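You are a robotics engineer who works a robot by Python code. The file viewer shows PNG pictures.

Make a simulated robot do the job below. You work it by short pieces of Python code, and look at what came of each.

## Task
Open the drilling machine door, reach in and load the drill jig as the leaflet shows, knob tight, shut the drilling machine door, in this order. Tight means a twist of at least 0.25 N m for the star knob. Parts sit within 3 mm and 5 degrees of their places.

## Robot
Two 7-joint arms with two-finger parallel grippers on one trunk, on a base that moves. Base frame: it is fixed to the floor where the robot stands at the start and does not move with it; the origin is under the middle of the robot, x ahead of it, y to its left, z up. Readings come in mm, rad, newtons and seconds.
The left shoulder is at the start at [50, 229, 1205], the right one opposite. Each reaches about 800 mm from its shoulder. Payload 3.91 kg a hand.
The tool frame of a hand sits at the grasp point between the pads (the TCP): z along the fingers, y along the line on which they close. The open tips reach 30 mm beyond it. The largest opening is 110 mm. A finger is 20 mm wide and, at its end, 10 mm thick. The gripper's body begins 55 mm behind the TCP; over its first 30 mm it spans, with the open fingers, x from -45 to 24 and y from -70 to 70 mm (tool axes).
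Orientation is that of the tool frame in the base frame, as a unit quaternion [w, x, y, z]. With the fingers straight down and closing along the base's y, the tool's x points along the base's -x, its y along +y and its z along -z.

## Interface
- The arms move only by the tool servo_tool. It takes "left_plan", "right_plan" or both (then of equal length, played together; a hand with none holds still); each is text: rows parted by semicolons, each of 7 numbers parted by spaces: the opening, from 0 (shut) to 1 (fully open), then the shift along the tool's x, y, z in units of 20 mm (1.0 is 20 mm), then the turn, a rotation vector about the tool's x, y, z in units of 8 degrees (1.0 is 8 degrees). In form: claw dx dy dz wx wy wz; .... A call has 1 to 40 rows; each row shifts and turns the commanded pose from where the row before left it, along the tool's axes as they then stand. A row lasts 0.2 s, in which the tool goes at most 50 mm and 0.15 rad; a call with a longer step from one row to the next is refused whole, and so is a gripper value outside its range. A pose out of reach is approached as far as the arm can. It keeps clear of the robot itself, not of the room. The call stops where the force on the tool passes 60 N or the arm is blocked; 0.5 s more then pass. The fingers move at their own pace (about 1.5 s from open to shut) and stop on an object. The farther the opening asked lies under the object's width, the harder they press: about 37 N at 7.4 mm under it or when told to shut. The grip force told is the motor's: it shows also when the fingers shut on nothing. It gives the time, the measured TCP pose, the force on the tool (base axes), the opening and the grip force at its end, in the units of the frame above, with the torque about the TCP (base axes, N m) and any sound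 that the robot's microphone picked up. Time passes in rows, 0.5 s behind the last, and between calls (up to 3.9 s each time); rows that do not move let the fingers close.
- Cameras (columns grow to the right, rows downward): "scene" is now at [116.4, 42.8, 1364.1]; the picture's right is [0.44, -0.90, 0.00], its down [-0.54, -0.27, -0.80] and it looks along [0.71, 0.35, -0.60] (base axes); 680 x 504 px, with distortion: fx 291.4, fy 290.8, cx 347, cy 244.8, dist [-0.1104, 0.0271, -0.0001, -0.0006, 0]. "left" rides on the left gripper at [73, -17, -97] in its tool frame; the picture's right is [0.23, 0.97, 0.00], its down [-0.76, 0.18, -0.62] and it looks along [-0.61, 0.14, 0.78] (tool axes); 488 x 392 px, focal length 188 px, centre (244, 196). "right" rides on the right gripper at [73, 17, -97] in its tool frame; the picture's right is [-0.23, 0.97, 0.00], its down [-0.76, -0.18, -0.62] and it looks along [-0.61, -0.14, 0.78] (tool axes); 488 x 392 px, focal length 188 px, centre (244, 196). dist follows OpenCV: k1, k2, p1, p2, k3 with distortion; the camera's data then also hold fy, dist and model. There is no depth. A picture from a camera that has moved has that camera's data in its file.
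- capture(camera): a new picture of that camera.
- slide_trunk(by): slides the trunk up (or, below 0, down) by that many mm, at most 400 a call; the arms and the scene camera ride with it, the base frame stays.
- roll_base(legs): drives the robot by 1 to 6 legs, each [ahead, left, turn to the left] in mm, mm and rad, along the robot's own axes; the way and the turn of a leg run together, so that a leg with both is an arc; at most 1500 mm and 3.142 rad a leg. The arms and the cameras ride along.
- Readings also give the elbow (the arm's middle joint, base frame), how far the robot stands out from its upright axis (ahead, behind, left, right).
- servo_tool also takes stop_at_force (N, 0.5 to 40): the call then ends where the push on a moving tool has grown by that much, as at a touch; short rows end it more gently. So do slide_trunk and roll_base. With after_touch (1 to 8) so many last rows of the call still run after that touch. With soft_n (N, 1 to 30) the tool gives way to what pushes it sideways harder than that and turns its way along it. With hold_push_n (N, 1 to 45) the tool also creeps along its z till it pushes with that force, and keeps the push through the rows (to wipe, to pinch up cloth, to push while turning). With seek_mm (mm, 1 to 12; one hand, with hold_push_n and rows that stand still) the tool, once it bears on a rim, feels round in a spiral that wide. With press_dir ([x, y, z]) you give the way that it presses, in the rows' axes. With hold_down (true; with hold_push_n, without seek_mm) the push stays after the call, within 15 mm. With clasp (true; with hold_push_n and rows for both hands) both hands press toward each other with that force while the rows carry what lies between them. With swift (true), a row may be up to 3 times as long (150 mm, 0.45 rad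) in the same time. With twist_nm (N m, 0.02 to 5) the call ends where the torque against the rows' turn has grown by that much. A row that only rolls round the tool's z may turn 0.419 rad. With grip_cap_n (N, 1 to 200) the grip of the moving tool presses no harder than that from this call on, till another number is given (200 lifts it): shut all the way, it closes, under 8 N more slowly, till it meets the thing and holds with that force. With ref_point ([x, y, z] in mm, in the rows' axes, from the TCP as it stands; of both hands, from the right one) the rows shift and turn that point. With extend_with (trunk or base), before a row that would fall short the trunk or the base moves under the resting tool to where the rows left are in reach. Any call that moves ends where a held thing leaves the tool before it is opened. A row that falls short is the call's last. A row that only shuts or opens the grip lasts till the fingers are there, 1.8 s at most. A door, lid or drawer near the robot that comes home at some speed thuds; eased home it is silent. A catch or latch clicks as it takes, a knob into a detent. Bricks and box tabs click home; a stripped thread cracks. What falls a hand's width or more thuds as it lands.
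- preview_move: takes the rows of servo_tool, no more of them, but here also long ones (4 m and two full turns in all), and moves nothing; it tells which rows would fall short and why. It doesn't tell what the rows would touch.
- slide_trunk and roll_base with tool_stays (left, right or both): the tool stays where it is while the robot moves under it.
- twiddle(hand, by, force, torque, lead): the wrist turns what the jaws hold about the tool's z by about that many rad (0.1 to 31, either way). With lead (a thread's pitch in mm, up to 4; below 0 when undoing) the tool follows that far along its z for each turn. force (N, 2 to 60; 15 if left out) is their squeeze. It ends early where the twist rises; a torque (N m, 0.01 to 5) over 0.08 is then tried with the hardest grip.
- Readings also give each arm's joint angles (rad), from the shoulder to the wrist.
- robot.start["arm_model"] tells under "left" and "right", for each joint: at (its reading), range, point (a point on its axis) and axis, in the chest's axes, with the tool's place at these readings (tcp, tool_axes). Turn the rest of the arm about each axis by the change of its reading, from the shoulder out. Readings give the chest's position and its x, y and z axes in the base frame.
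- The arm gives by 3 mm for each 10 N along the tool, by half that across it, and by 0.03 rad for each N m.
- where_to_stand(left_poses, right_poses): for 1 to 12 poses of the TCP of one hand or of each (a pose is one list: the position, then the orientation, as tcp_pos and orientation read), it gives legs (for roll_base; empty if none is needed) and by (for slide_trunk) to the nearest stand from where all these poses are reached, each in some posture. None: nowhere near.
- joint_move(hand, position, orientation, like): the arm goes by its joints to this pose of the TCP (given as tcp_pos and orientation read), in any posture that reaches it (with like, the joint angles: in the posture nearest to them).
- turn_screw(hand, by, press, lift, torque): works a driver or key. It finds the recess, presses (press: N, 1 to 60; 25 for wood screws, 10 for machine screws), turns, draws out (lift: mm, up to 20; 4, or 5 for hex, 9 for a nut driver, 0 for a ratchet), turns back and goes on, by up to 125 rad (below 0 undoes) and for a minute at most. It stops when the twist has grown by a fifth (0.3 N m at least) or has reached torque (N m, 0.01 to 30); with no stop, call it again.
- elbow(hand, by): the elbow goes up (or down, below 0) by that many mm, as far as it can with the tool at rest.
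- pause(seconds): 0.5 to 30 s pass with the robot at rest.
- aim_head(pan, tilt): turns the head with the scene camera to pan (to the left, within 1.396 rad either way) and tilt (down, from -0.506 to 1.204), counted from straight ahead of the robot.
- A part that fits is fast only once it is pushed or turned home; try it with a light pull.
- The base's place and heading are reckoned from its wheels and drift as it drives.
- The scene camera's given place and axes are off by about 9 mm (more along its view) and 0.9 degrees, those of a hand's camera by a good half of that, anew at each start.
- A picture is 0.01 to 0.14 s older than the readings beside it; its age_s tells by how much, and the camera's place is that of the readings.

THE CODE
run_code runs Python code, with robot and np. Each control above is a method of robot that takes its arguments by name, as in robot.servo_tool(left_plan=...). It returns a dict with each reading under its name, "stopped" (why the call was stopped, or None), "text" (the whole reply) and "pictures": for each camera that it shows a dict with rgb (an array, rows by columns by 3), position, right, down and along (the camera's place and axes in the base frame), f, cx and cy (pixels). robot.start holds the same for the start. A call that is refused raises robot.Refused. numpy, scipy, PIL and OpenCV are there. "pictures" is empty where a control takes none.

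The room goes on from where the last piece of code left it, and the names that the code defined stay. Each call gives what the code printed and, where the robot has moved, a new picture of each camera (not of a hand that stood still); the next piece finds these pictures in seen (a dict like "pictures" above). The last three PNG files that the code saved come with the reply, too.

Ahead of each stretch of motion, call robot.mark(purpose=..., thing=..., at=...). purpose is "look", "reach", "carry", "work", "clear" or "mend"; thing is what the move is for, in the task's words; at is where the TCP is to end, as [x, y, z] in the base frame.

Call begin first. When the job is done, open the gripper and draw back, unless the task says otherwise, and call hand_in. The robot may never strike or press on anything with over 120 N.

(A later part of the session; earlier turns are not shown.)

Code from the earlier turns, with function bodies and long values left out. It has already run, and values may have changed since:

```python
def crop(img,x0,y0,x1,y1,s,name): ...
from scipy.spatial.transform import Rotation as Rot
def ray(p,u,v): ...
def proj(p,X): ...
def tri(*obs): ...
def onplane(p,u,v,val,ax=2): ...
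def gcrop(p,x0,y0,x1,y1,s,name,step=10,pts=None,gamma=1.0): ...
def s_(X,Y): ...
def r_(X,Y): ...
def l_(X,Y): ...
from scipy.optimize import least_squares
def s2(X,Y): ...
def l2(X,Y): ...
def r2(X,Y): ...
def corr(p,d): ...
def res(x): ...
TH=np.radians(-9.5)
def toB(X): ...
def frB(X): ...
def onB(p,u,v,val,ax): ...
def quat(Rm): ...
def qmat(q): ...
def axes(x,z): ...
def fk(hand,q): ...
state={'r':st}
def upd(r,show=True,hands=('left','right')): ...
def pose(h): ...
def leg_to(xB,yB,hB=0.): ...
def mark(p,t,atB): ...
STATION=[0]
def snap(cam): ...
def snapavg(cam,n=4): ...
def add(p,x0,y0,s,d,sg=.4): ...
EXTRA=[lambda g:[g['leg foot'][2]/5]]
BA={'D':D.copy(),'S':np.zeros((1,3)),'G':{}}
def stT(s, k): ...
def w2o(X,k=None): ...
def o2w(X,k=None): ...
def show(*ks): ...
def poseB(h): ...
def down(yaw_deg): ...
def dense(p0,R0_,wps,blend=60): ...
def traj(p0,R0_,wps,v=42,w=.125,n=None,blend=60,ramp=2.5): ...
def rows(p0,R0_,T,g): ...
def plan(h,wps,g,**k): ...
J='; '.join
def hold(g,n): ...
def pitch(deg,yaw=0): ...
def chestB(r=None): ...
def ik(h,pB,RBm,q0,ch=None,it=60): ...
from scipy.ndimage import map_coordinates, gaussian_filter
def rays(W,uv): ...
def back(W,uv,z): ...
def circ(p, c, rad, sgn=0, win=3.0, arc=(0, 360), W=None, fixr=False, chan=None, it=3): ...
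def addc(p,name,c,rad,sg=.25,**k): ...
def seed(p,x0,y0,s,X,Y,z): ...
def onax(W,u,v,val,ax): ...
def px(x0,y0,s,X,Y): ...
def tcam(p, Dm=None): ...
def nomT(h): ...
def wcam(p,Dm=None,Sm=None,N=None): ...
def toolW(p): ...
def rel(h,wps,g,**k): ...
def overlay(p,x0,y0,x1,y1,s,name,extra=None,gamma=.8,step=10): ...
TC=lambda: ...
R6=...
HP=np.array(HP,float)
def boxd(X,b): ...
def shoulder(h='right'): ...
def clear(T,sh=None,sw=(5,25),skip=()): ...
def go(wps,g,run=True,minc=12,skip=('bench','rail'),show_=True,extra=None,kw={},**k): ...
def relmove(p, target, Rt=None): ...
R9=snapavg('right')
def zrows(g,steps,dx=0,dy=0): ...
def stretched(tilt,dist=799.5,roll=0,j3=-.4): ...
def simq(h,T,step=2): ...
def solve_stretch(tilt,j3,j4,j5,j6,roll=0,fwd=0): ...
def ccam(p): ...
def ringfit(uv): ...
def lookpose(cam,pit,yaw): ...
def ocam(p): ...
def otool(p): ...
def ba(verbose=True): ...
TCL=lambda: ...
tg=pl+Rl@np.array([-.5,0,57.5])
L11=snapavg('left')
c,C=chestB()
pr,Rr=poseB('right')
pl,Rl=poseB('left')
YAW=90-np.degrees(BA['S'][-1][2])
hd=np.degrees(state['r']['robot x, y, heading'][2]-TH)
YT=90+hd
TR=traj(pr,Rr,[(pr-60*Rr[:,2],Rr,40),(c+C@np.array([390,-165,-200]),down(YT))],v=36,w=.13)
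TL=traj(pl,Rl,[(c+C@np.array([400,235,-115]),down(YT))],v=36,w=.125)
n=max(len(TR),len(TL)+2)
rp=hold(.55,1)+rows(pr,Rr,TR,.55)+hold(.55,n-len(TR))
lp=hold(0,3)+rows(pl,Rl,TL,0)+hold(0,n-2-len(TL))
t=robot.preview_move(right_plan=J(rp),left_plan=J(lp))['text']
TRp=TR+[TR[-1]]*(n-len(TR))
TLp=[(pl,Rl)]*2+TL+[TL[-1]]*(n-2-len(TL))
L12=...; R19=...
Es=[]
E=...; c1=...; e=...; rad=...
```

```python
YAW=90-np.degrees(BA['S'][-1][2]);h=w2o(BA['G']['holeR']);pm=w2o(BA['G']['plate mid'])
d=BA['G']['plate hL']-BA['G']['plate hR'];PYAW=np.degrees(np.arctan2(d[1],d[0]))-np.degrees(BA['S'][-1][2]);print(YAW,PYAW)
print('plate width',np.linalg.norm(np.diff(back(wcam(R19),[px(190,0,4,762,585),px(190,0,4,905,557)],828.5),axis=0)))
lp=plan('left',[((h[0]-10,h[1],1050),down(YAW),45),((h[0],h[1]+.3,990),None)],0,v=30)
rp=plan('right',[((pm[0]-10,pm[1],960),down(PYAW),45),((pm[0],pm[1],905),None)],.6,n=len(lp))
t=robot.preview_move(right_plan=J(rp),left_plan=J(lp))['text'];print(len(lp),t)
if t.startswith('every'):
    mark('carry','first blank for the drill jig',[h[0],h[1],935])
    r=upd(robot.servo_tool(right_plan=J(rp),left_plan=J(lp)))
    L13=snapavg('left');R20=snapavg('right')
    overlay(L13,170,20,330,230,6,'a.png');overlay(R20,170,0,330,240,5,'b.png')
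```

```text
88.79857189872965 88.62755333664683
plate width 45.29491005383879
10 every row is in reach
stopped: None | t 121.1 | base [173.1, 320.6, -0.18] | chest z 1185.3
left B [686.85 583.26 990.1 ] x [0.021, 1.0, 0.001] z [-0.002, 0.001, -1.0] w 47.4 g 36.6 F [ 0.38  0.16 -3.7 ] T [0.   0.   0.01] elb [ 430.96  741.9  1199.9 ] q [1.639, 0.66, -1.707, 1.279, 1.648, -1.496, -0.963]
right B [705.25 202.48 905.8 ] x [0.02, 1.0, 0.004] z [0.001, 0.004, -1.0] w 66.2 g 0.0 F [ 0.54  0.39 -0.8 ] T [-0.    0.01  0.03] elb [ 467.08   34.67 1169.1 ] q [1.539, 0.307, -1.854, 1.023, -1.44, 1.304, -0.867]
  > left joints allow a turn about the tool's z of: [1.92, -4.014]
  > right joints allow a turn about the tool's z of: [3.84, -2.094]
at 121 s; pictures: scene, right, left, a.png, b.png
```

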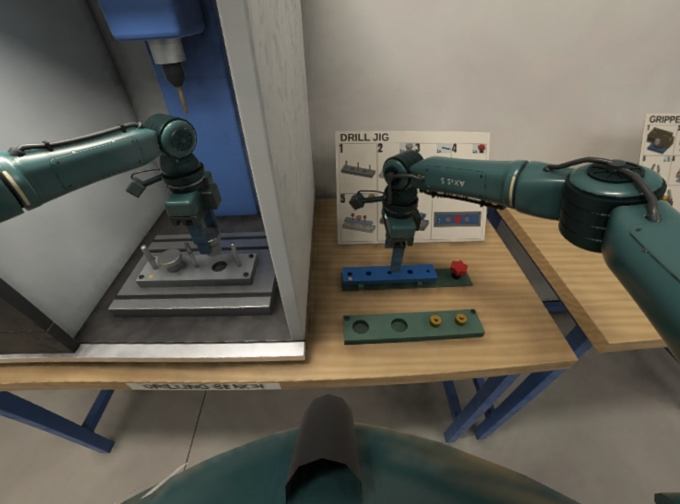

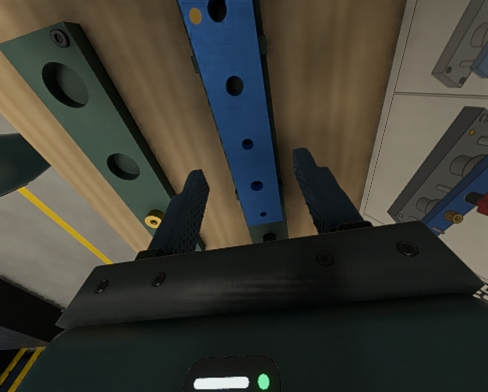

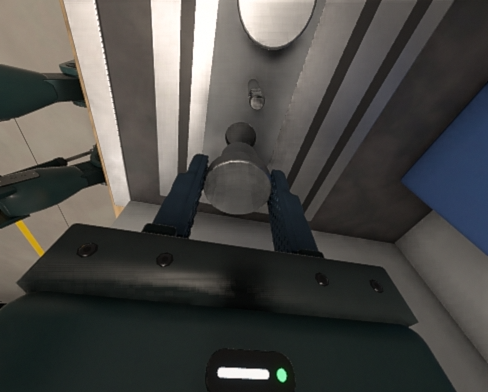

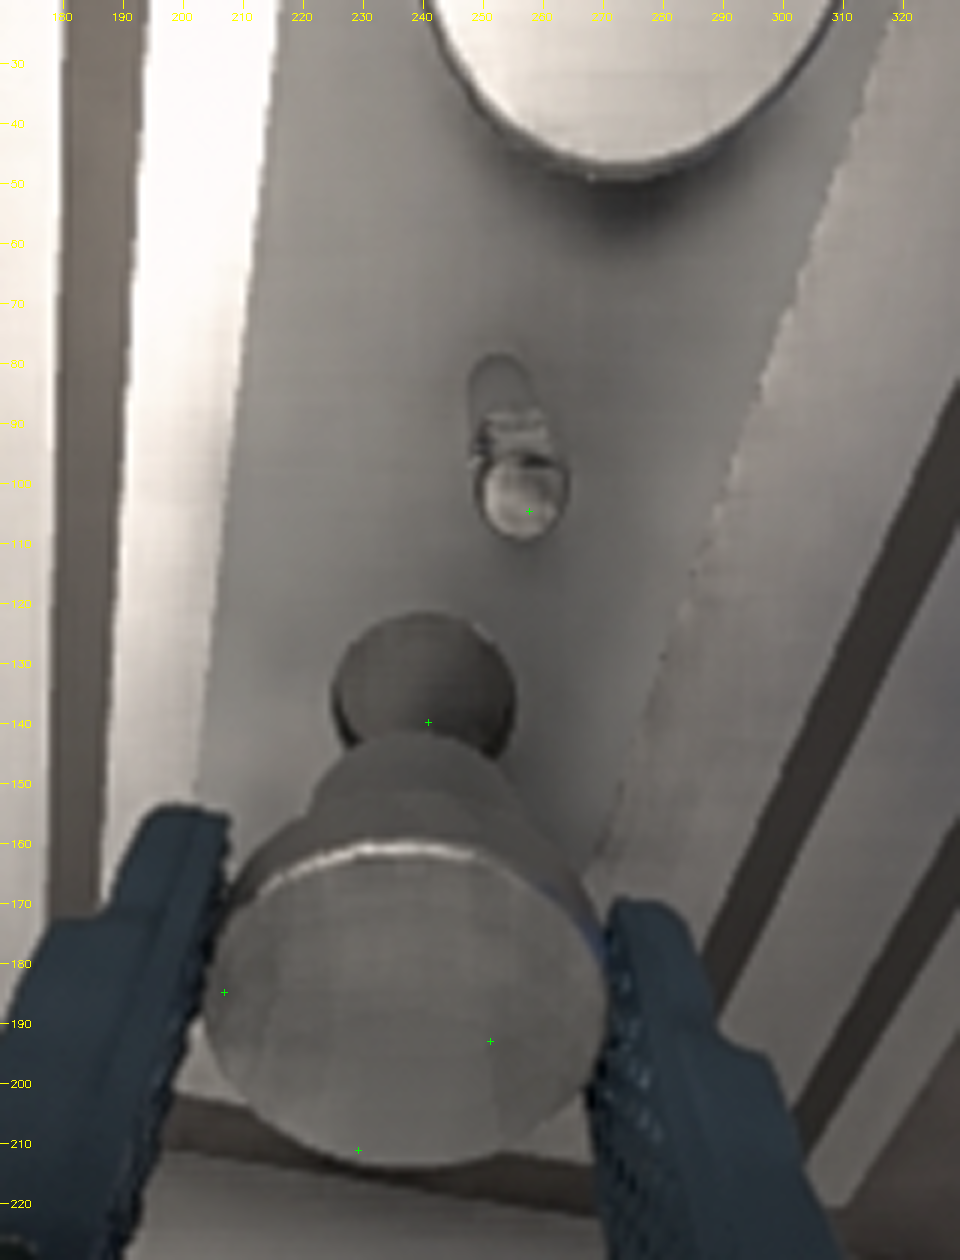

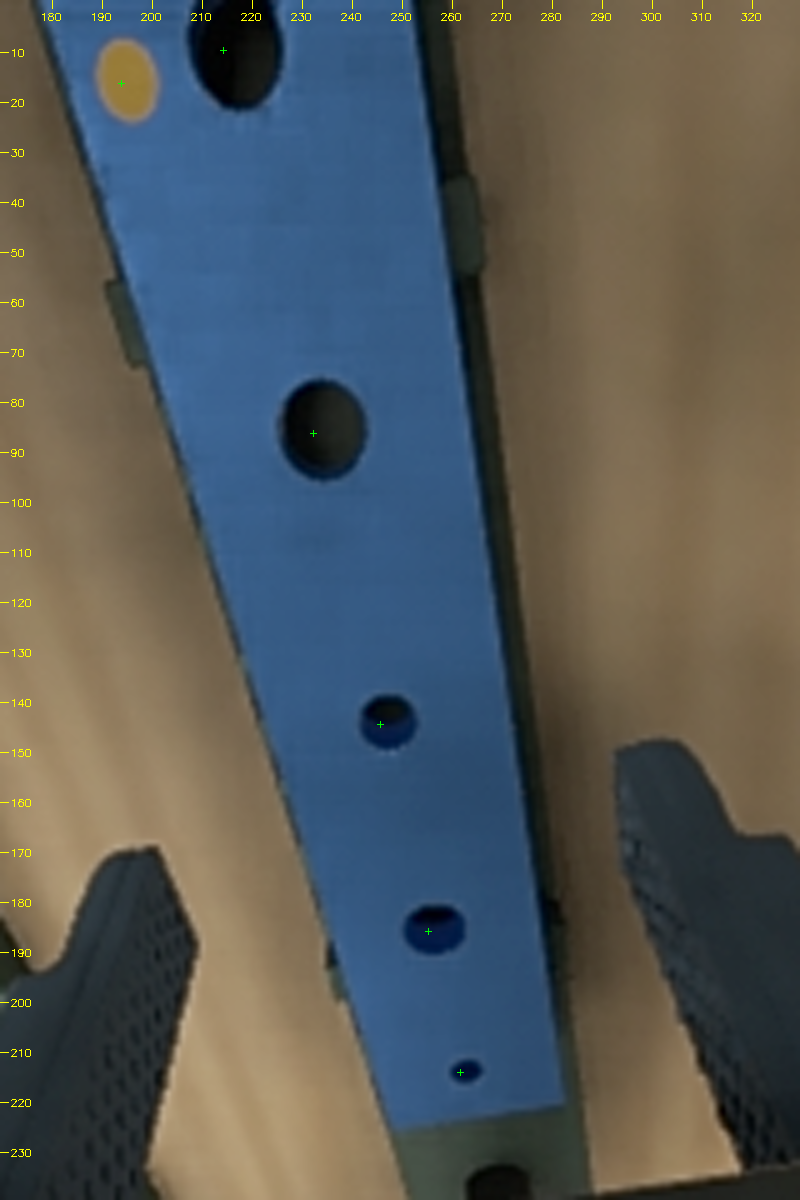

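```python
def toolWL(p):
    W=wcam(p);T_=TCL();Rm=np.stack([W['right'],W['down'],W['along']],1)@np.stack([T_['right'],T_['down'],T_['along']],1).T
    return W['position']-Rm@T_['position'],Rm
E=[addc(L13,'holeR',BA['G']['holeR']+[-.7,2,0],16.2,sgn=1,win=2,arc=(-15,195))]
add(L13,170,20,6,{'stud top':(522,497)},.4)
for k,rad in (('plate bL',7),('plate mid',5.5),('plate bR',7),('plate hR',4)): addc(R20,k,BA['G'][k]+[1.7,0,0],rad,sgn=1,win=2)
addc(R20,'plate hL',BA['G']['plate hL']+[1.7,0,0],6.2,sgn=1,win=2);addc(R20,'plate dot',BA['G']['plate dot']+[1,0,0],4,sgn=-1,win=2,chan=(1,0,-1))
def lin(a,m,b,s=.15): return lambda g:((g[a]+g[b])/2-g[m])[:2]/s
EXTRA+=[lin('holeL','stud top','holeR',.2),lin('jig pinL top','stud top','pinR top',.2),lin('plate hL','plate mid','plate hR'),lin('plate bL','plate mid','plate bR'),
 lambda g:[(np.linalg.norm((g['jig pinL top']-g['pinR top'])[:2])-np.linalg.norm(g['plate hL']-g['plate hR']))/.15,(np.linalg.norm(g['holeL']-g['holeR'])-np.linalg.norm(g['plate bL']-g['plate bR']))/.15],
 lambda g:[np.cross(np.r_[(g['holeL']-g['holeR'])[:2],0],np.r_[(g['jig pinL top']-g['pinR top'])[:2],0])[2]/190/.1]]
ba();show('holeL','holeR','jig pinL top','pinR top','stud top','plate hL','plate mid','plate hR')
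t,Rm=toolWL(L13);print('tool z',Rm[:,2].round(4).tolist(),'hole in tool',(BA['G']['holeR']-t)@Rm)
for z in (52,53.5,55):
    c1,rad,e,E2=circ(L13,[0,0,z],15.7,W=TCL(),win=1.5,arc=(-55,55),sgn=1);print('stem',c1,rad,e)
```

```text
holeR 45 [687.01 602.78 892.39] r 16.21 err 0.1 72
plate bL 46 [713.14 271.19 828.54] r 7.08 err 0.06 72
plate mid 46 [712.95 221.34 828.53] r 5.53 err 0.08 72
plate bR 46 [712.72 171.42 828.5 ] r 6.97 err 0.1 72
plate hR 46 [712.47 126.57 828.62] r 3.94 err 0.12 72
plate hL 46 [713.3  316.12 828.67] r 6.24 err 0.06 50
plate dot 46 [698.28 316.14 828.72] r 3.89 err 0.02 72
cost 95.0 n 766 F [ 9.63  1.04 29.59] D [[-2.04, -1.31, 2.79, -0.17, -0.15, -0.05], [4.25, -2.55, -0.36, -0.13, 0.13, 0.0]] S [5.36 6.23 1.12]
  outlier stud top 42 [-1.15  0.34]
holeL            [688.59 701.02 892.51] odo [689.96 683.66 892.51] sd [1.18 0.94 0.84]
holeR            [688.12 601.09 892.48] odo [687.53 583.76 892.48] sd [1.11 0.89 0.82]
jig pinL top     [688.78 745.94 955.2 ] odo [691.02 728.57 955.2 ] sd [1.24 0.98 1.  ]
pinR top         [687.86 556.01 955.39] odo [686.39 538.69 955.39] sd [1.11 0.91 0.88]
stud top         [688.34 651.05 959.8 ] odo [688.72 633.71 959.8 ] sd [1.14 0.91 0.83]
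plate hL         [712.49 316.43 828.25] odo [706.33 298.68 828.25] sd [1.11 0.83 0.84]
plate mid        [711.99 221.46 828.08] odo [703.98 203.74 828.08] sd [1.06 0.81 0.81]
plate hR         [711.5  126.5  828.21] odo [701.63 108.8  828.21] sd [1.07 0.84 0.82]
tool z [0.0003, 0.0015, -1.0] hole in tool [ 2.04  0.19 96.4 ]
stem [ 0.5  -0.38 52.  ] 14.394389424758531 0.15849675874408842
stem [-2.76 -0.38 53.5 ] 16.82954189128222 0.2613069164677917
stem [-0.32 -0.12 55.  ] 17.1280998534018 0.1757757221090266
at 121 s; pictures: none, as the robot has not moved
```

```python
z0=poseB('left')[0][2]
r=upd(robot.servo_tool(left_plan=J(zrows(0,[5]*7+[3]*3+[2]*7,dx=2.25,dy=.35)),stop_at_force=8),hands=['left'])
print('went down',z0-poseB('left')[0][2])
L14=snapavg('left');gcrop(L14,180,90,310,230,8,'a.png',gamma=.7)
```

```text
stopped: None | t 124.8 | base [173.1, 320.6, -0.18] | chest z 1185.4
left B [688.45 585.86 934.5 ] x [0.021, 1.0, -0.003] z [0.0, -0.003, -1.0] w 47.4 g 36.6 F [-1.17 -2.12  0.7 ] T [-0.18  0.07 -0.03] elb [ 436.78  738.62 1175.9 ] q [1.532, 0.653, -1.714, 1.25, 1.599, -1.401, -0.979]
  > left joints allow a turn about the tool's z of: [1.92, -4.014]
went down 55.60000000000002
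at 125 s; pictures: scene, left, a.png
```

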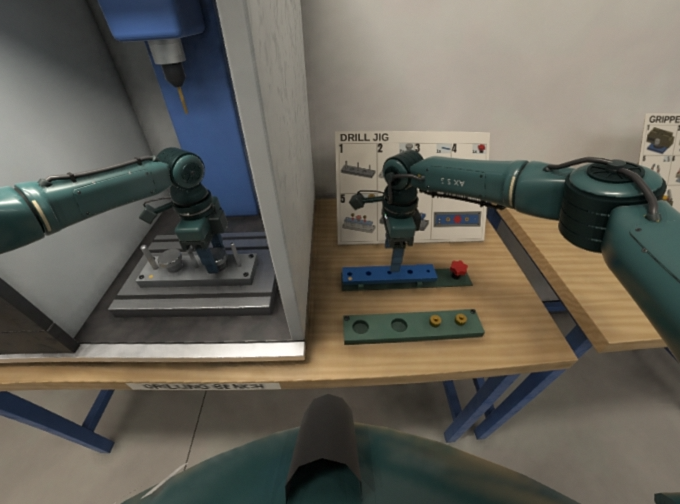

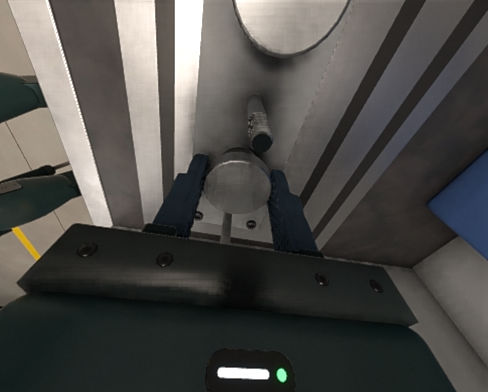

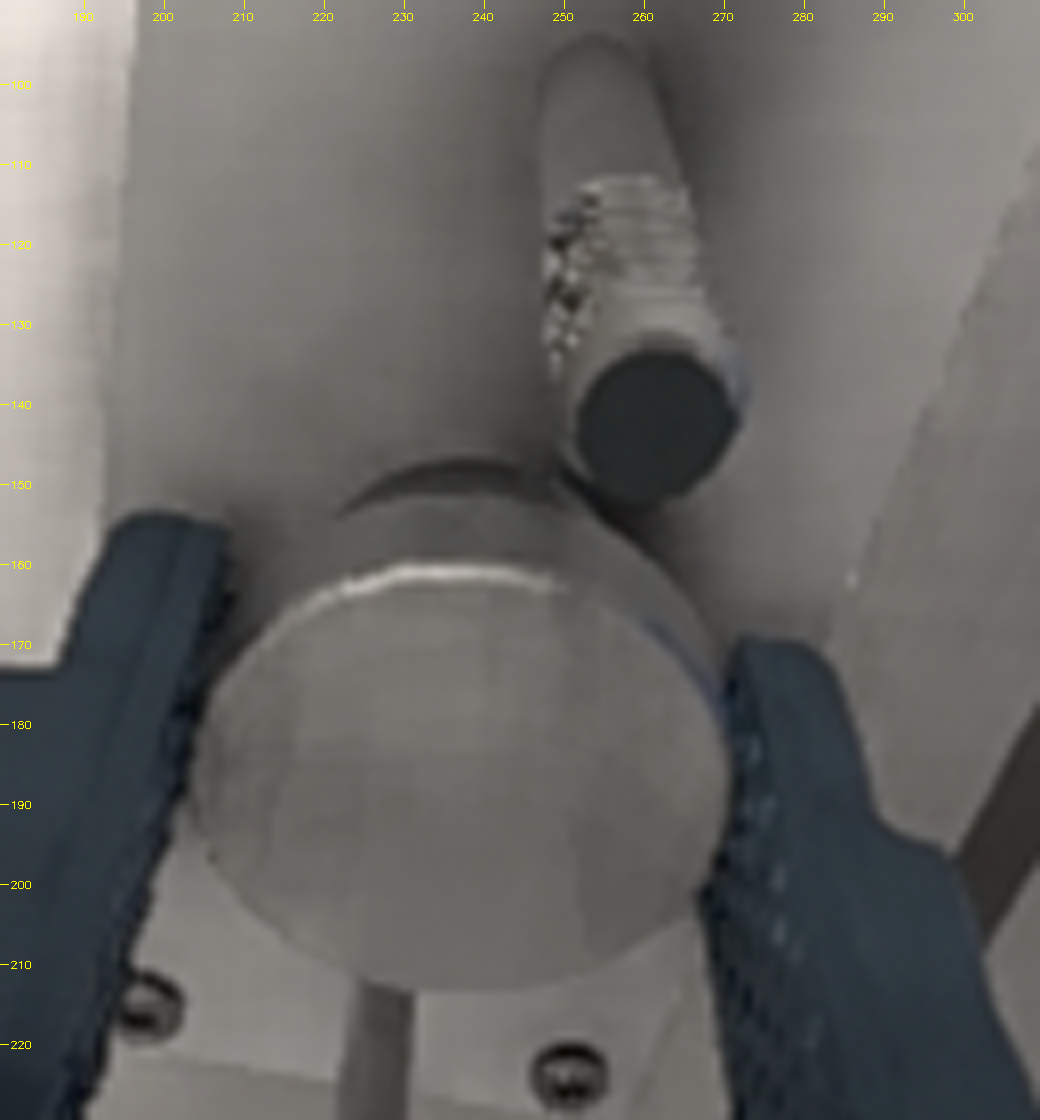

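```python
def relpose(p,target,Rw):
    # command (odometry frame) that takes the tool, as seen in picture p, to a world pose
    t,Rm=toolW(p);Rs=Rot.from_rotvec([0,0,BA['S'][-1][2]]).as_matrix();pr,Rr=poseB('right')
    return pr+w2o(target)-w2o(t),Rs.T@Rw@Rm.T@Rs@Rr
d=BA['G']['plate hL']-BA['G']['plate hR'];PW=np.degrees(np.arctan2(d[1],d[0]))
tg,Rt=relpose(R20,BA['G']['plate mid']+[0,0,13.5],down(PW));print(tg,Rt[:,0].round(4).tolist(),Rt[:,2].round(4).tolist())
c,C=chestB();pl,Rl=poseB('left')
TL=traj(pl,Rl,[(pl+[0,0,100],None,50),((405,610,1030),None,90),(c+C@np.array([190,450,-320]),down(115))],v=42)
lp=hold(.62,1)+rows(pl,Rl,TL,.62)
rp=plan('right',[(tg+[0,0,25],Rt,20),(tg,None)],.56,v=14);rp=hold(.6,len(lp)-len(rp))+rp
t=robot.preview_move(right_plan=J(rp),left_plan=J(lp))['text'];print(len(lp),t)
if t.startswith('every'):
    mark('reach','blue plate of the drill jig',tg)
    r=upd(robot.servo_tool(right_plan=J(rp),left_plan=J(lp)));print(r['stands out'])
    R21=snapavg('right');S13=snapavg('scene')
    for k,rad in (('plate bL',7),('plate mid',5.5),('plate bR',7)): addc(R21,k,BA['G'][k],rad,sgn=1,win=3)
    ba();t,Rm=toolW(R21)
    for k in ('plate bL','plate mid','plate bR'): print(k,(BA['G'][k]-t)@Rm)
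    gcrop(S13,125,225,275,305,9,'a.png',gamma=.8)
```

```text
[705.42 203.16 841.93] [0.029, 0.9996, 0.0016] [0.0018, 0.0015, -1.0]
18 every row is in reach
stopped: None | t 130.1 | base [173.1, 320.6, -0.18] | chest z 1182.2
left B [317.62 790.87 865.6 ] x [-0.419, 0.908, 0.0] z [0.0, 0.0, -1.0] w 68.3 g 0.1 F [ 0.03  0.41 -0.7 ] T [-0.02 -0.   -0.04] elb [  54.59  860.11 1187.2 ] q [1.464, 2.032, -2.016, 2.281, 1.234, -1.134, -0.81]
right B [704.96 206.08 841.4 ] x [0.027, 1.0, 0.0] z [0.0, 0.0, -1.0] w 61.3 g 0.1 F [ 0.31 -0.66 -0.5 ] T [-0.01 -0.03  0.03] elb [ 466.3    54.51 1136.3 ] q [1.438, 0.244, -1.897, 0.904, -1.45, 1.21, -0.902]
  > left joints allow a turn about the tool's z of: [2.269, -4.189]
  > right joints allow a turn about the tool's z of: [3.84, -2.094]
[643.0, 295.0, 576.0, 357.0]
plate bL 48 [711.94 271.31 828.09] r 7.25 err 0.05 72
plate mid 48 [711.65 221.05 828.08] r 5.66 err 0.07 72
plate bR 48 [711.35 170.69 828.09] r 7.11 err 0.08 72
cost 95.5 n 778 F [ 9.62  1.03 29.6 ] D [[-2.06, -1.31, 2.84, -0.17, -0.15, -0.05], [4.25, -2.56, -0.33, -0.14, 0.12, 0.0]] S [5.34 6.13 1.13]
  outlier stud top 42 [-1.16  0.36]
plate bL [48.71 -0.23 13.73]
plate mid [-1.24 -0.21 13.73]
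plate bR [-51.19  -0.16  13.71]
at 130 s; pictures: scene, right, left, a.png
```

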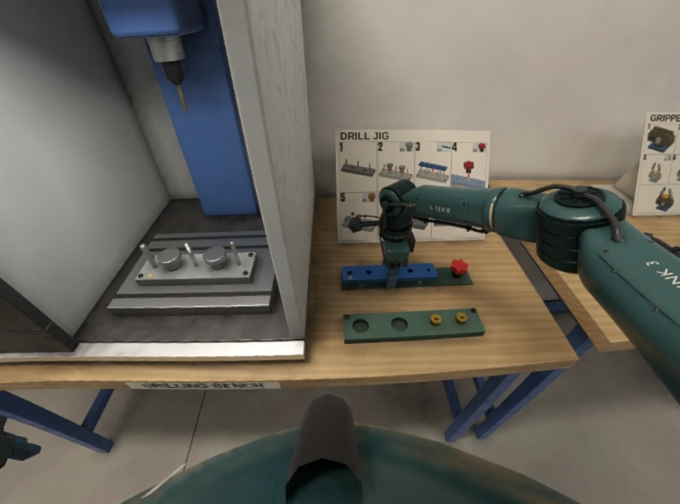

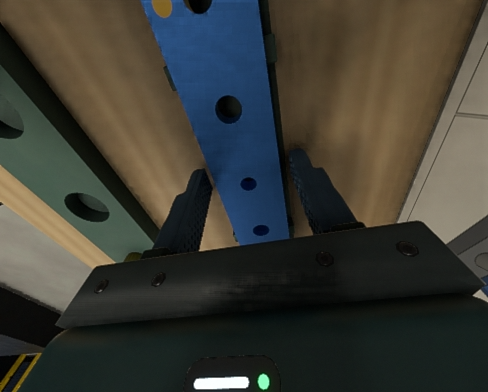

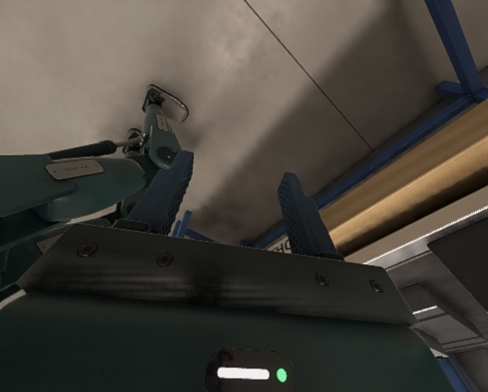

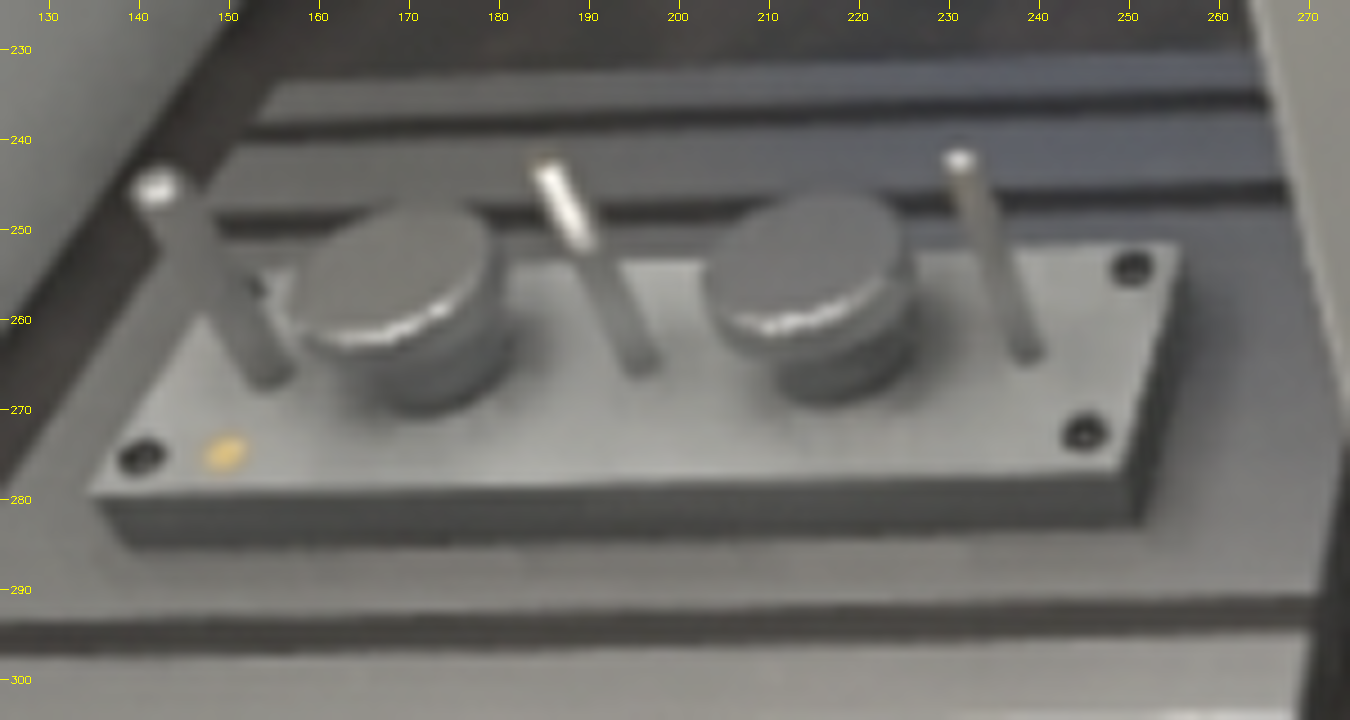

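```python
mark('reach','blue plate of the drill jig',poseB('right')[0])
r=upd(robot.servo_tool(right_plan=J(hold(0,1))),hands=['right'])
R22=snapavg('right')
def inhand(p,z=13.7):
    out=[]
    for x,rad in ((50,7.1),(0,5.6),(-50,7.1)):
        c1,rad,e,E=circ(p,[x-1.2,0,z],rad,W=TC(),win=2.5,sgn=1);out.append(c1);print('  hole',c1,round(rad,2),round(e,2))
    return np.array(out)
H0=inhand(R22)
if r['right_width']>42 and np.abs(r['right_wrist_force']).max()<8:
    p,Rm=poseB('right');mark('carry','blue plate of the drill jig',[688,634,951])
    r=go([(p+[0,0,110],None,70),((425,150,1050),None)],0,v=38,skip=('bench','rail'))
    if r and r['stopped'] is None and r['right_width']>42:
        r=upd(robot.roll_base(legs=[leg_to(112,842,np.radians(-1.1))]),hands=['right']);STATION[0]=8
        print(toB(r['robot x, y, heading'][:2]+[0]),np.degrees(r['robot x, y, heading'][2]-TH))
        R23=snapavg('right');H1=inhand(R23);overlay(R23,300,0,488,230,5,'a.png')
```

```text
stopped: None | t 131.2 | base [173.1, 320.6, -0.18] | chest z 1182.2
right B [705.04 204.37 841.1 ] x [0.034, 0.999, 0.0] z [0.0, 0.0, -1.0] w 45.7 g 36.8 F [-0.31 -0.56 -0.3 ] T [-0.04  0.05  0.01] elb [ 469.74   50.93 1133.  ] q [1.436, 0.243, -1.895, 0.899, -1.449, 1.211, -0.901]
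  > left_mean force: [0.08, 0.0, 0.23]
  > right_mean force: [0.18, 0.07, 0.39]
  > right joints allow a turn about the tool's z of: [3.84, -2.094]
  hole [49.74 -0.02 13.7 ] 7.2 0.05
  hole [-0.25  0.12 13.7 ] 5.65 0.07
  hole [-50.25   0.2   13.7 ] 7.07 0.09
13 rows; {'leaflet': (65, 'hand', 1)} every row is in reach
stopped: None | t 134.2 | base [173.1, 320.6, -0.18] | chest z 1182.6
right B [ 424.22  149.06 1051.5 ] x [0.034, 0.999, 0.0] z [0.0, 0.0, -1.0] w 45.7 g 37.0 F [-0.23 -0.44 -3.5 ] T [ 0.   -0.03 -0.01] elb [ 334.86 -140.97 1254.7 ] q [1.976, 0.993, -1.772, 2.372, -1.319, 1.515, -0.204]
  > right joints allow a turn about the tool's z of: [3.316, -2.793]
stopped: None | t 139.3 | base [257.6, 811.9, -0.199] | chest z 1183.8
right B [ 420.79  640.94 1050.  ] x [0.05, 0.999, -0.001] z [0.001, -0.001, -1.0] w 45.7 g 36.5 F [-0.43  0.13 -2.4 ] T [ 0.02 -0.04 -0.01] elb [ 326.03  353.46 1252.3 ] q [1.974, 0.991, -1.772, 2.37, -1.319, 1.513, -0.204]
[120.07 843.28   0.  ] -1.9018601231033823
  hole [49.82  0.   13.7 ] 7.24 0.05
  hole [-0.3   0.13 13.7 ] 5.65 0.09
  hole [-50.3    0.19  13.7 ] 7.03 0.11
at 139 s; pictures: scene, right, left, a.png
```

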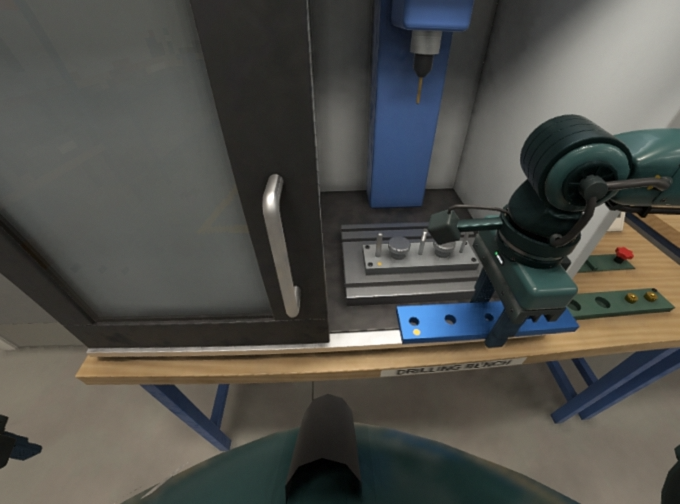

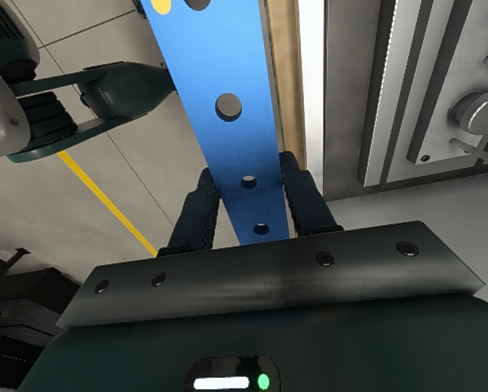

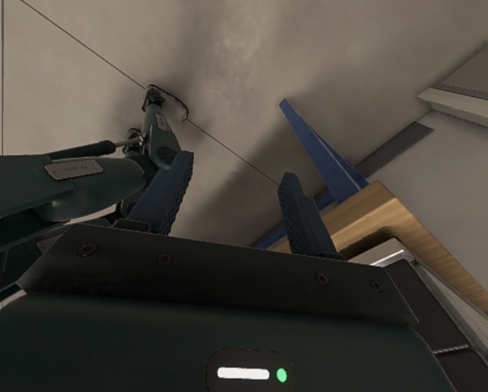

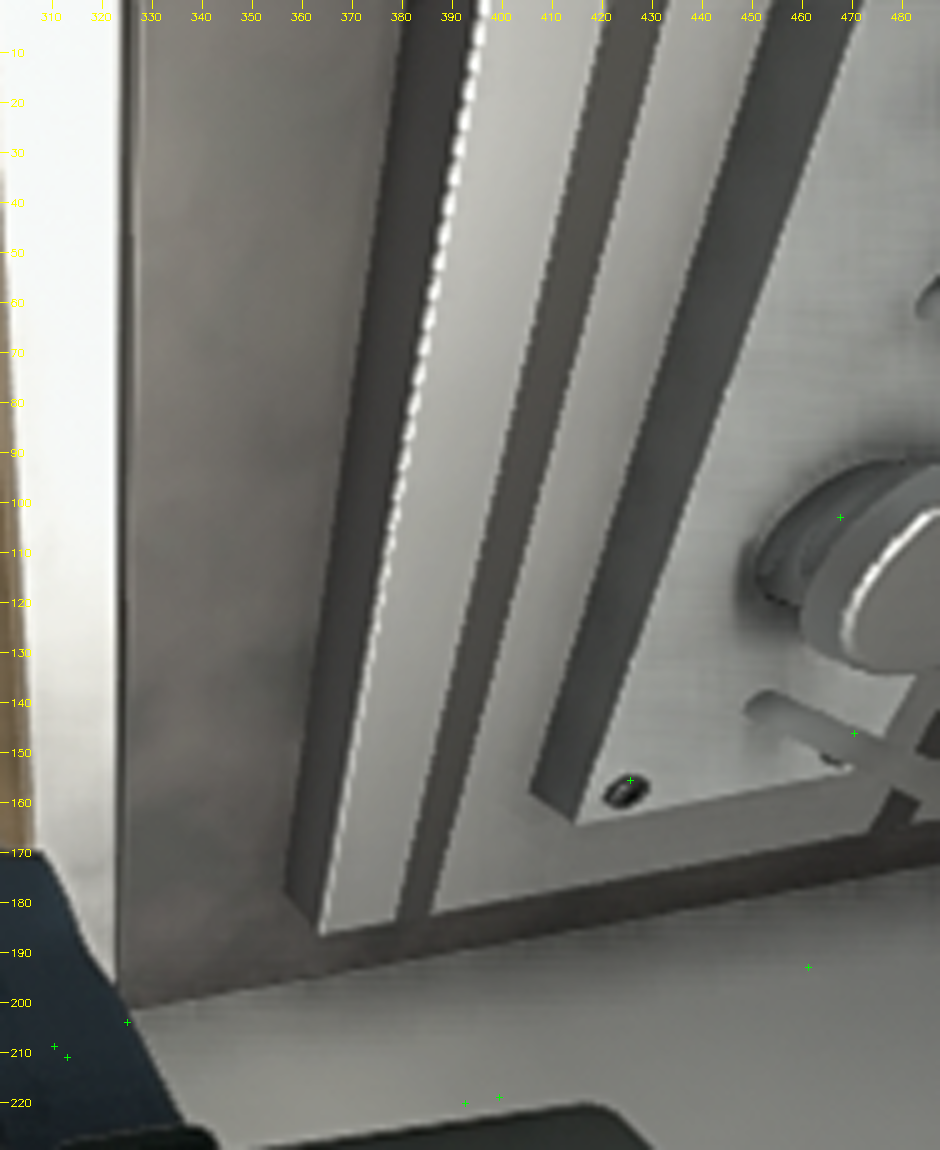

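```python
add(R23,300,0,5,{'jig screw FR':(627,791)},.4)
S14=snapavg('scene');ba(False)
h=w2o(BA['G']['stud top']);YAW=90-np.degrees(BA['S'][-1][2]);print(h,YAW)
mark('carry','blue plate of the drill jig',[h[0],h[1],951])
r=go([((h[0]-130,h[1],1050),down(YAW-.3),50),((h[0]-58,h[1],1010),None)],0,v=32)
R24=snapavg('right');overlay(R24,200,0,420,240,5,'a.png');H2=inhand(R24)
```

```text
[688.7  630.18 959.84] 88.87548733186082
10 rows; {'wallR': (36, 'fore', 9)} every row is in reach
stopped: None | t 141.7 | base [257.6, 812.1, -0.199] | chest z 1184.7
right B [ 629.63  628.94 1008.6 ] x [0.027, 1.0, 0.0] z [0.0, 0.0, -1.0] w 45.7 g 36.9 F [-0.07  0.39 -1.8 ] T [-0.03  0.02  0.  ] elb [ 408.79  427.23 1223.7 ] q [1.754, 0.658, -1.792, 1.52, -1.419, 1.47, -0.737]
  > right joints allow a turn about the tool's z of: [3.84, -2.269]
  hole [49.78  0.02 13.7 ] 7.2 0.05
  hole [-0.21  0.12 13.7 ] 5.62 0.07
  hole [-50.29   0.21  13.7 ] 7.0 0.1
at 142 s; pictures: scene, right, a.png
```

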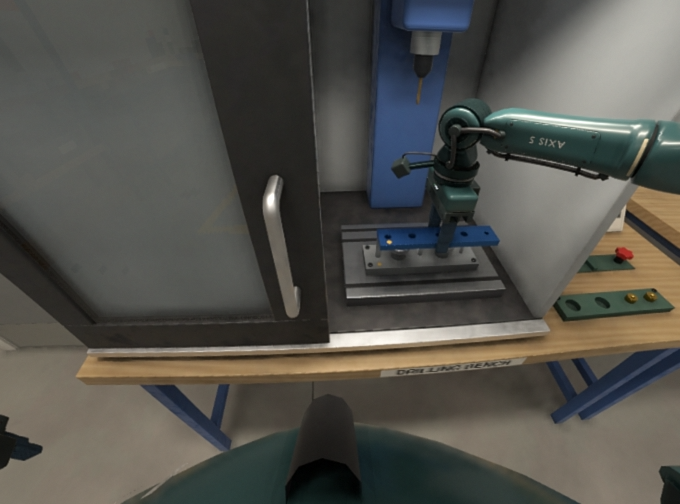

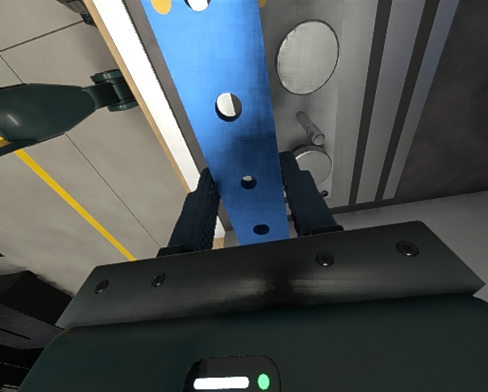

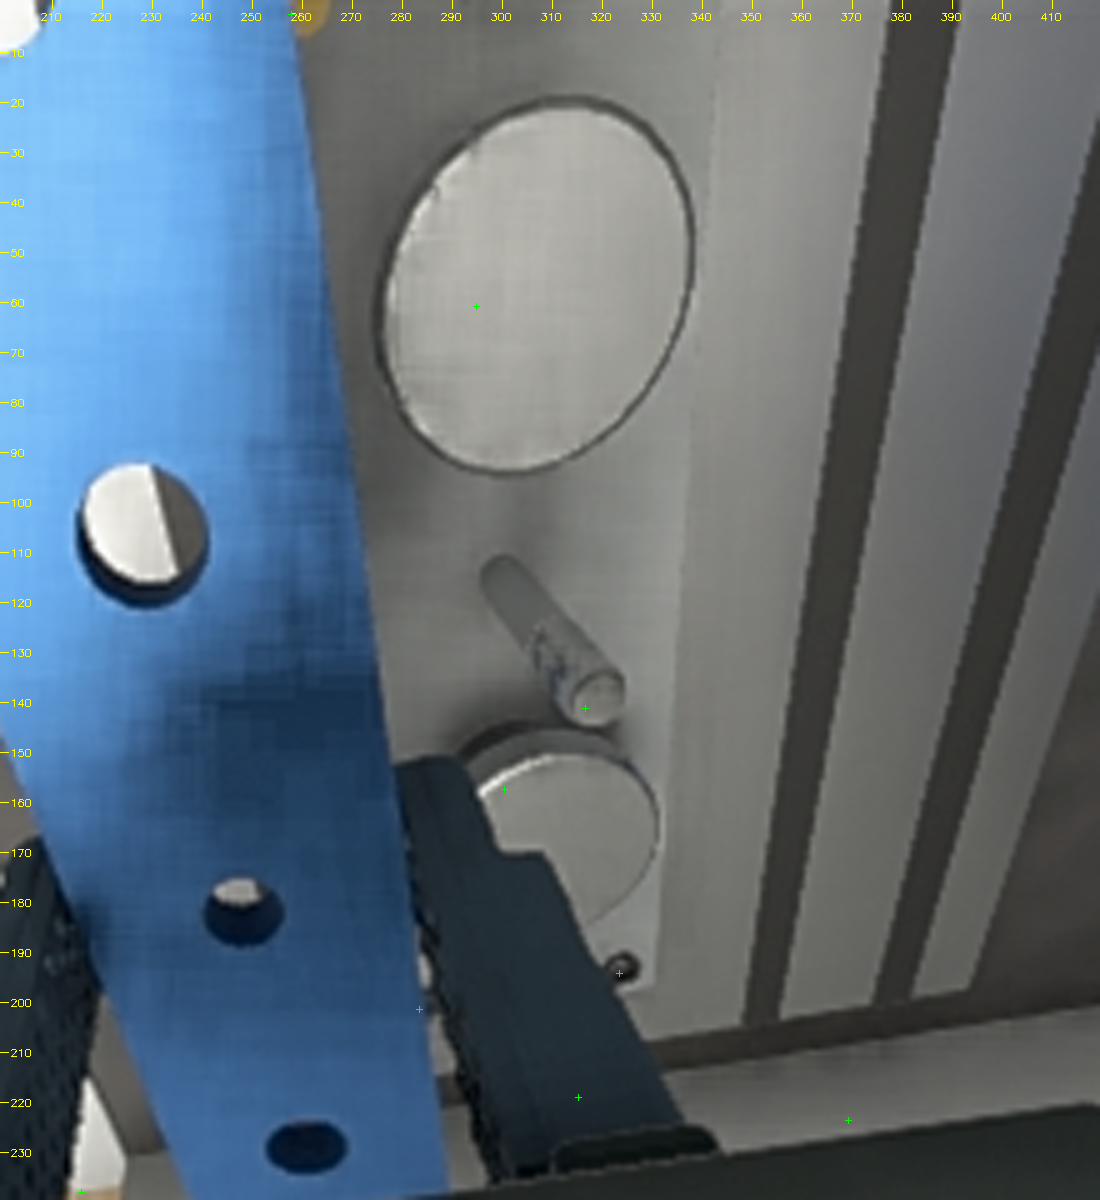

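```python
def edgeline(p,a,b,z,W=None,win=2.5,n=60,sgn=0):
    W=W or wcam(p);img=p['rgb'].astype(float).mean(2);a=np.array(a,float);b=np.array(b,float)
    for k in range(2):
        d=(b-a)/np.linalg.norm(b-a);nn=np.array([d[1],-d[0]]);e0=np.linspace(a,b,n);t=np.arange(-win-.5,win+.51,.1);uv=e0[:,None]+t[None,:,None]*nn
        pr=map_coordinates(img,[uv[...,1],uv[...,0]],order=3,mode='nearest');g=pr[:,10:]-pr[:,:-10];g=np.abs(g) if sgn==0 else sgn*g
        o=t[5:-5][g.argmax(1)];s=np.linspace(0,1,n);x=least_squares(lambda x:x[0]+x[1]*s-o,[np.median(o),0],loss='cauchy',f_scale=.2).x
        a,b=a+x[0]*nn,b+(x[0]+x[1])*nn;win=min(win,1.5)
    A,B_=back(W,[a,b],z)
    if A[1]>B_[1]: A,B_=B_,A
    sl=(B_[0]-A[0])/(B_[1]-A[1]);return A[0]+sl*(651-A[1]),np.degrees(np.arctan(sl))
ZT=876.5
for nm_,(a,b) in dict(s1=((887,20),(745,1000)),s2=((958,20),(783,1000)),s3=((1096,200),(877,980)),s4=((1096,430),(917,980))).items():
    print(nm_,edgeline(R24,px(200,0,5,*a),px(200,0,5,*b),ZT))
def slots(p,xs,ys):
    W=wcam(p);out=[]
    for x in xs:
        a,b=proj(W,[[x+.005*(y-651),y,ZT] for y in ys]);out.append(edgeline(p,a,b,ZT,win=3))
    return np.array(out)
xs=[edgeline(R24,px(200,0,5,*a),px(200,0,5,*b),ZT)[0] for a,b in (((887,20),(745,1000)),((958,20),(783,1000)),((1096,200),(877,980)),((1096,430),(917,980)))]
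print('R6',slots(R6,xs,(540,770)).round(2).tolist());print('R9',slots(R9,xs,(600,790)).round(2).tolist());print('L13',slots(L13,xs,(545,680)).round(2).tolist())
d=BA['G']['jig pinL top']-BA['G']['pinR top'];print('pins dir',np.degrees(np.arctan2(d[0],d[1])))
E=[addc(R24,'seatL',np.r_[BA['G']['holeL'][:2]+[2,2],925.3],23,sgn=-1,win=3)]
E.append(addc(R24,'stud top',seed(R24,200,0,5,598,698,959.8),4.2,sgn=-1,win=1.3))
addc(L12,'seatL',np.r_[BA['G']['holeL'][:2],925.3],23,sgn=-1,win=2)
add(R24,200,0,5,{'jig screw BR':(623,968)},.4)
gcrop(R24,265,10,345,160,8,'a.png',pts=np.concatenate(E)[::3]);gcrop(S14,335,215,535,315,7,'b.png',gamma=.8)
```

```text
s1 (np.float64(762.1325687825463), np.float64(0.5617344139760424))
s2 (np.float64(773.7563494122195), np.float64(0.5263106703281916))
s3 (np.float64(801.0232187056371), np.float64(0.5448201975315923))
s4 (np.float64(812.7776181819136), np.float64(0.6534951851733236))
R6 [[760.37, 0.09], [772.06, 0.13], [799.64, -0.06], [811.21, 0.11]]
R9 [[761.48, 0.3], [773.25, 0.16], [800.56, 0.09], [812.17, 0.14]]
L13 [[760.54, 0.27], [771.93, 0.3], [799.2, 0.23], [810.62, 0.31]]
pins dir 0.28667529341401377
seatL 53 [690.81 702.05 925.3 ] r 22.66 err 0.09 72
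stud top 53 [690.59 651.24 959.8 ] r 3.96 err 0.09 58
seatL 42 [689.23 701.3  925.3 ] r 22.96 err 0.15 72
at 142 s; pictures: a.png, b.png
```

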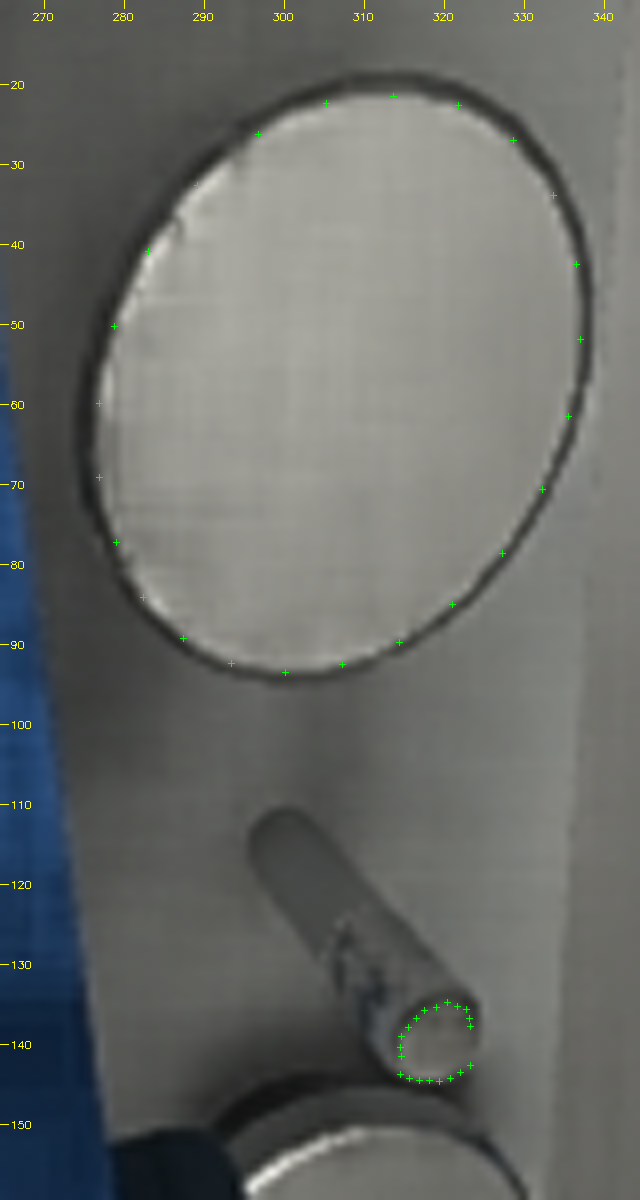

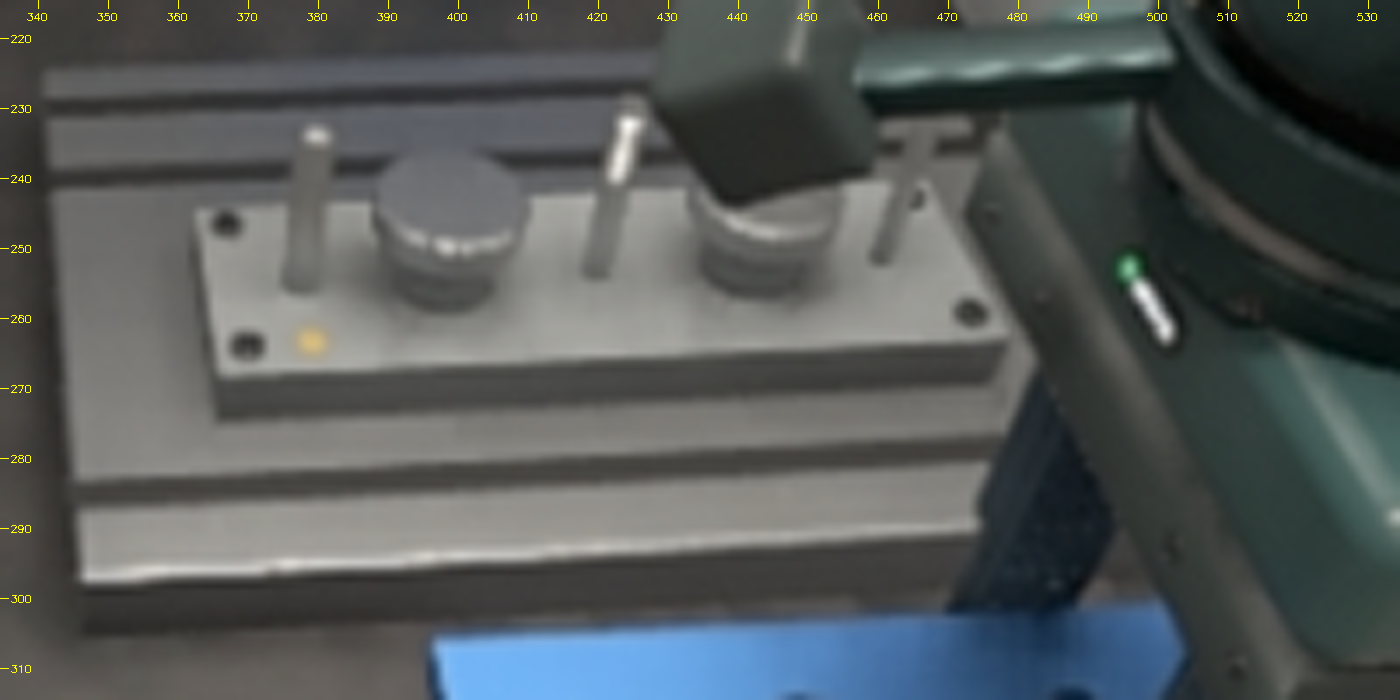

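```python
add(S14,335,215,7,{'jig screw':(247,346),'jig screw BL':(226,224),'jig screw FR':(970,313),'jig dot':(312,342),'jig pinL top':(317,135)},.4)
ba();show('stud top','jig pinL top','pinR top','seatL')
print('slots now',slots(R24,xs,(540,720)).round(2).tolist(),'R6',slots(R6,xs,(540,770)).round(2).tolist())
d=BA['G']['jig pinL top']-BA['G']['pinR top'];print('pins dir',np.degrees(np.arctan2(d[0],d[1])))
t,Rm=toolW(R24);print(t,Rm[:,0].round(4).tolist(),Rm[:,2].round(4).tolist(), 'at grasp',toolW(R21)[1][:,2].round(4).tolist(),toolW(R22)[1][:,2].round(4).tolist())
for k in ('jig pinL top','stud top','pinR top'): print(k,(BA['G'][k]-t)@Rm)
```

```text
cost 102.1 n 819 F [ 9.62  1.03 29.61] D [[-2.11, -1.3, 2.89, -0.16, -0.13, -0.06], [4.22, -2.55, -0.34, -0.13, 0.14, -0.01]] S [-6.36  8.31  1.25]
  outlier stud top 42 [-1.01  0.65]
stud top         [688.32 651.15 959.93] odo [690.17 630.36 959.93] sd [1.11 0.9  0.83]
jig pinL top     [688.68 745.95 954.75] odo [692.6  725.14 954.75] sd [1.21 0.95 0.98]
pinR top         [687.83 556.15 955.25] odo [687.61 535.4  955.25] sd [1.09 0.9  0.87]
seatL            [688.59 701.75 925.62] odo [691.55 680.95 925.62] sd [1.31 0.94 1.25]
slots now [[760.05, 0.41], [771.71, 0.46], [798.95, 0.41], [810.63, 0.46]] R6 [[760.26, 0.07], [771.96, 0.11], [799.46, -0.08], [811.11, 0.11]]
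pins dir 0.2579200073504712
[ 629.47  648.87 1009.56] [0.0073, 1.0, 0.0007] [-0.0007, 0.0007, -1.0] at grasp [0.0005, -0.0002, -1.0] [0.0032, -0.0009, -1.0]
jig pinL top [97.48 58.55 54.83]
stud top [ 2.67 58.88 49.59]
pinR top [-92.33  59.08  54.2 ]
at 142 s; pictures: none, as the robot has not moved
```

```python
p,Rm=poseB('right');Rt=Rm@Rot.from_rotvec([0,0,np.radians(.14)]).as_matrix()
r=go([(p+Rm@np.array([2.9,58.75,4]),Rt,14),(p+Rm@np.array([2.9,58.75,18]),None)],0,v=16)
R25=snapavg('right');S15=snapavg('scene');overlay(R25,130,0,400,240,4,'a.png');gcrop(R25,165,0,235,30,16,'b.png',gamma=.7,step=5);gcrop(S15,350,205,500,285,9,'c.png',gamma=.8)
print('slots',slots(R25,np.array(xs)-2,(560,720)).round(2).tolist())
t,Rm=toolW(R25);print(t,Rm[:,0].round(4).tolist(),Rm[:,2].round(4).tolist())
for k in ('jig pinL top','stud top','pinR top'): print(k,(BA['G'][k]-t)@Rm)
```

```text
7 rows; {'wallR': (32, 'fore', 3)} every row is in reach
stopped: None | t 143.5 | base [257.6, 812.1, -0.199] | chest z 1182.0
right B [687.53 631.94 992.  ] x [0.027, 1.0, 0.0] z [0.0, 0.0, -1.0] w 45.7 g 36.7 F [-0.67 -0.82 -3.1 ] T [0.01 0.   0.02] elb [ 435.78  465.91 1212.3 ] q [1.703, 0.499, -1.808, 1.192, -1.398, 1.454, -0.904]
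  > right joints allow a turn about the tool's z of: [4.014, -2.094]
slots [[762.32, 0.47], [773.77, 0.43], [801.18, 0.37], [812.85, 0.37]]
[687.38 651.76 993.16] [0.006, 0.9999, -0.0001] [-0.0001, -0.0002, -1.0]
jig pinL top [94.2   0.75 38.4 ]
stud top [-0.6   0.95 33.24]
pinR top [-95.59   1.03  37.93]
at 144 s; pictures: scene, right, a.png, b.png, c.png
```

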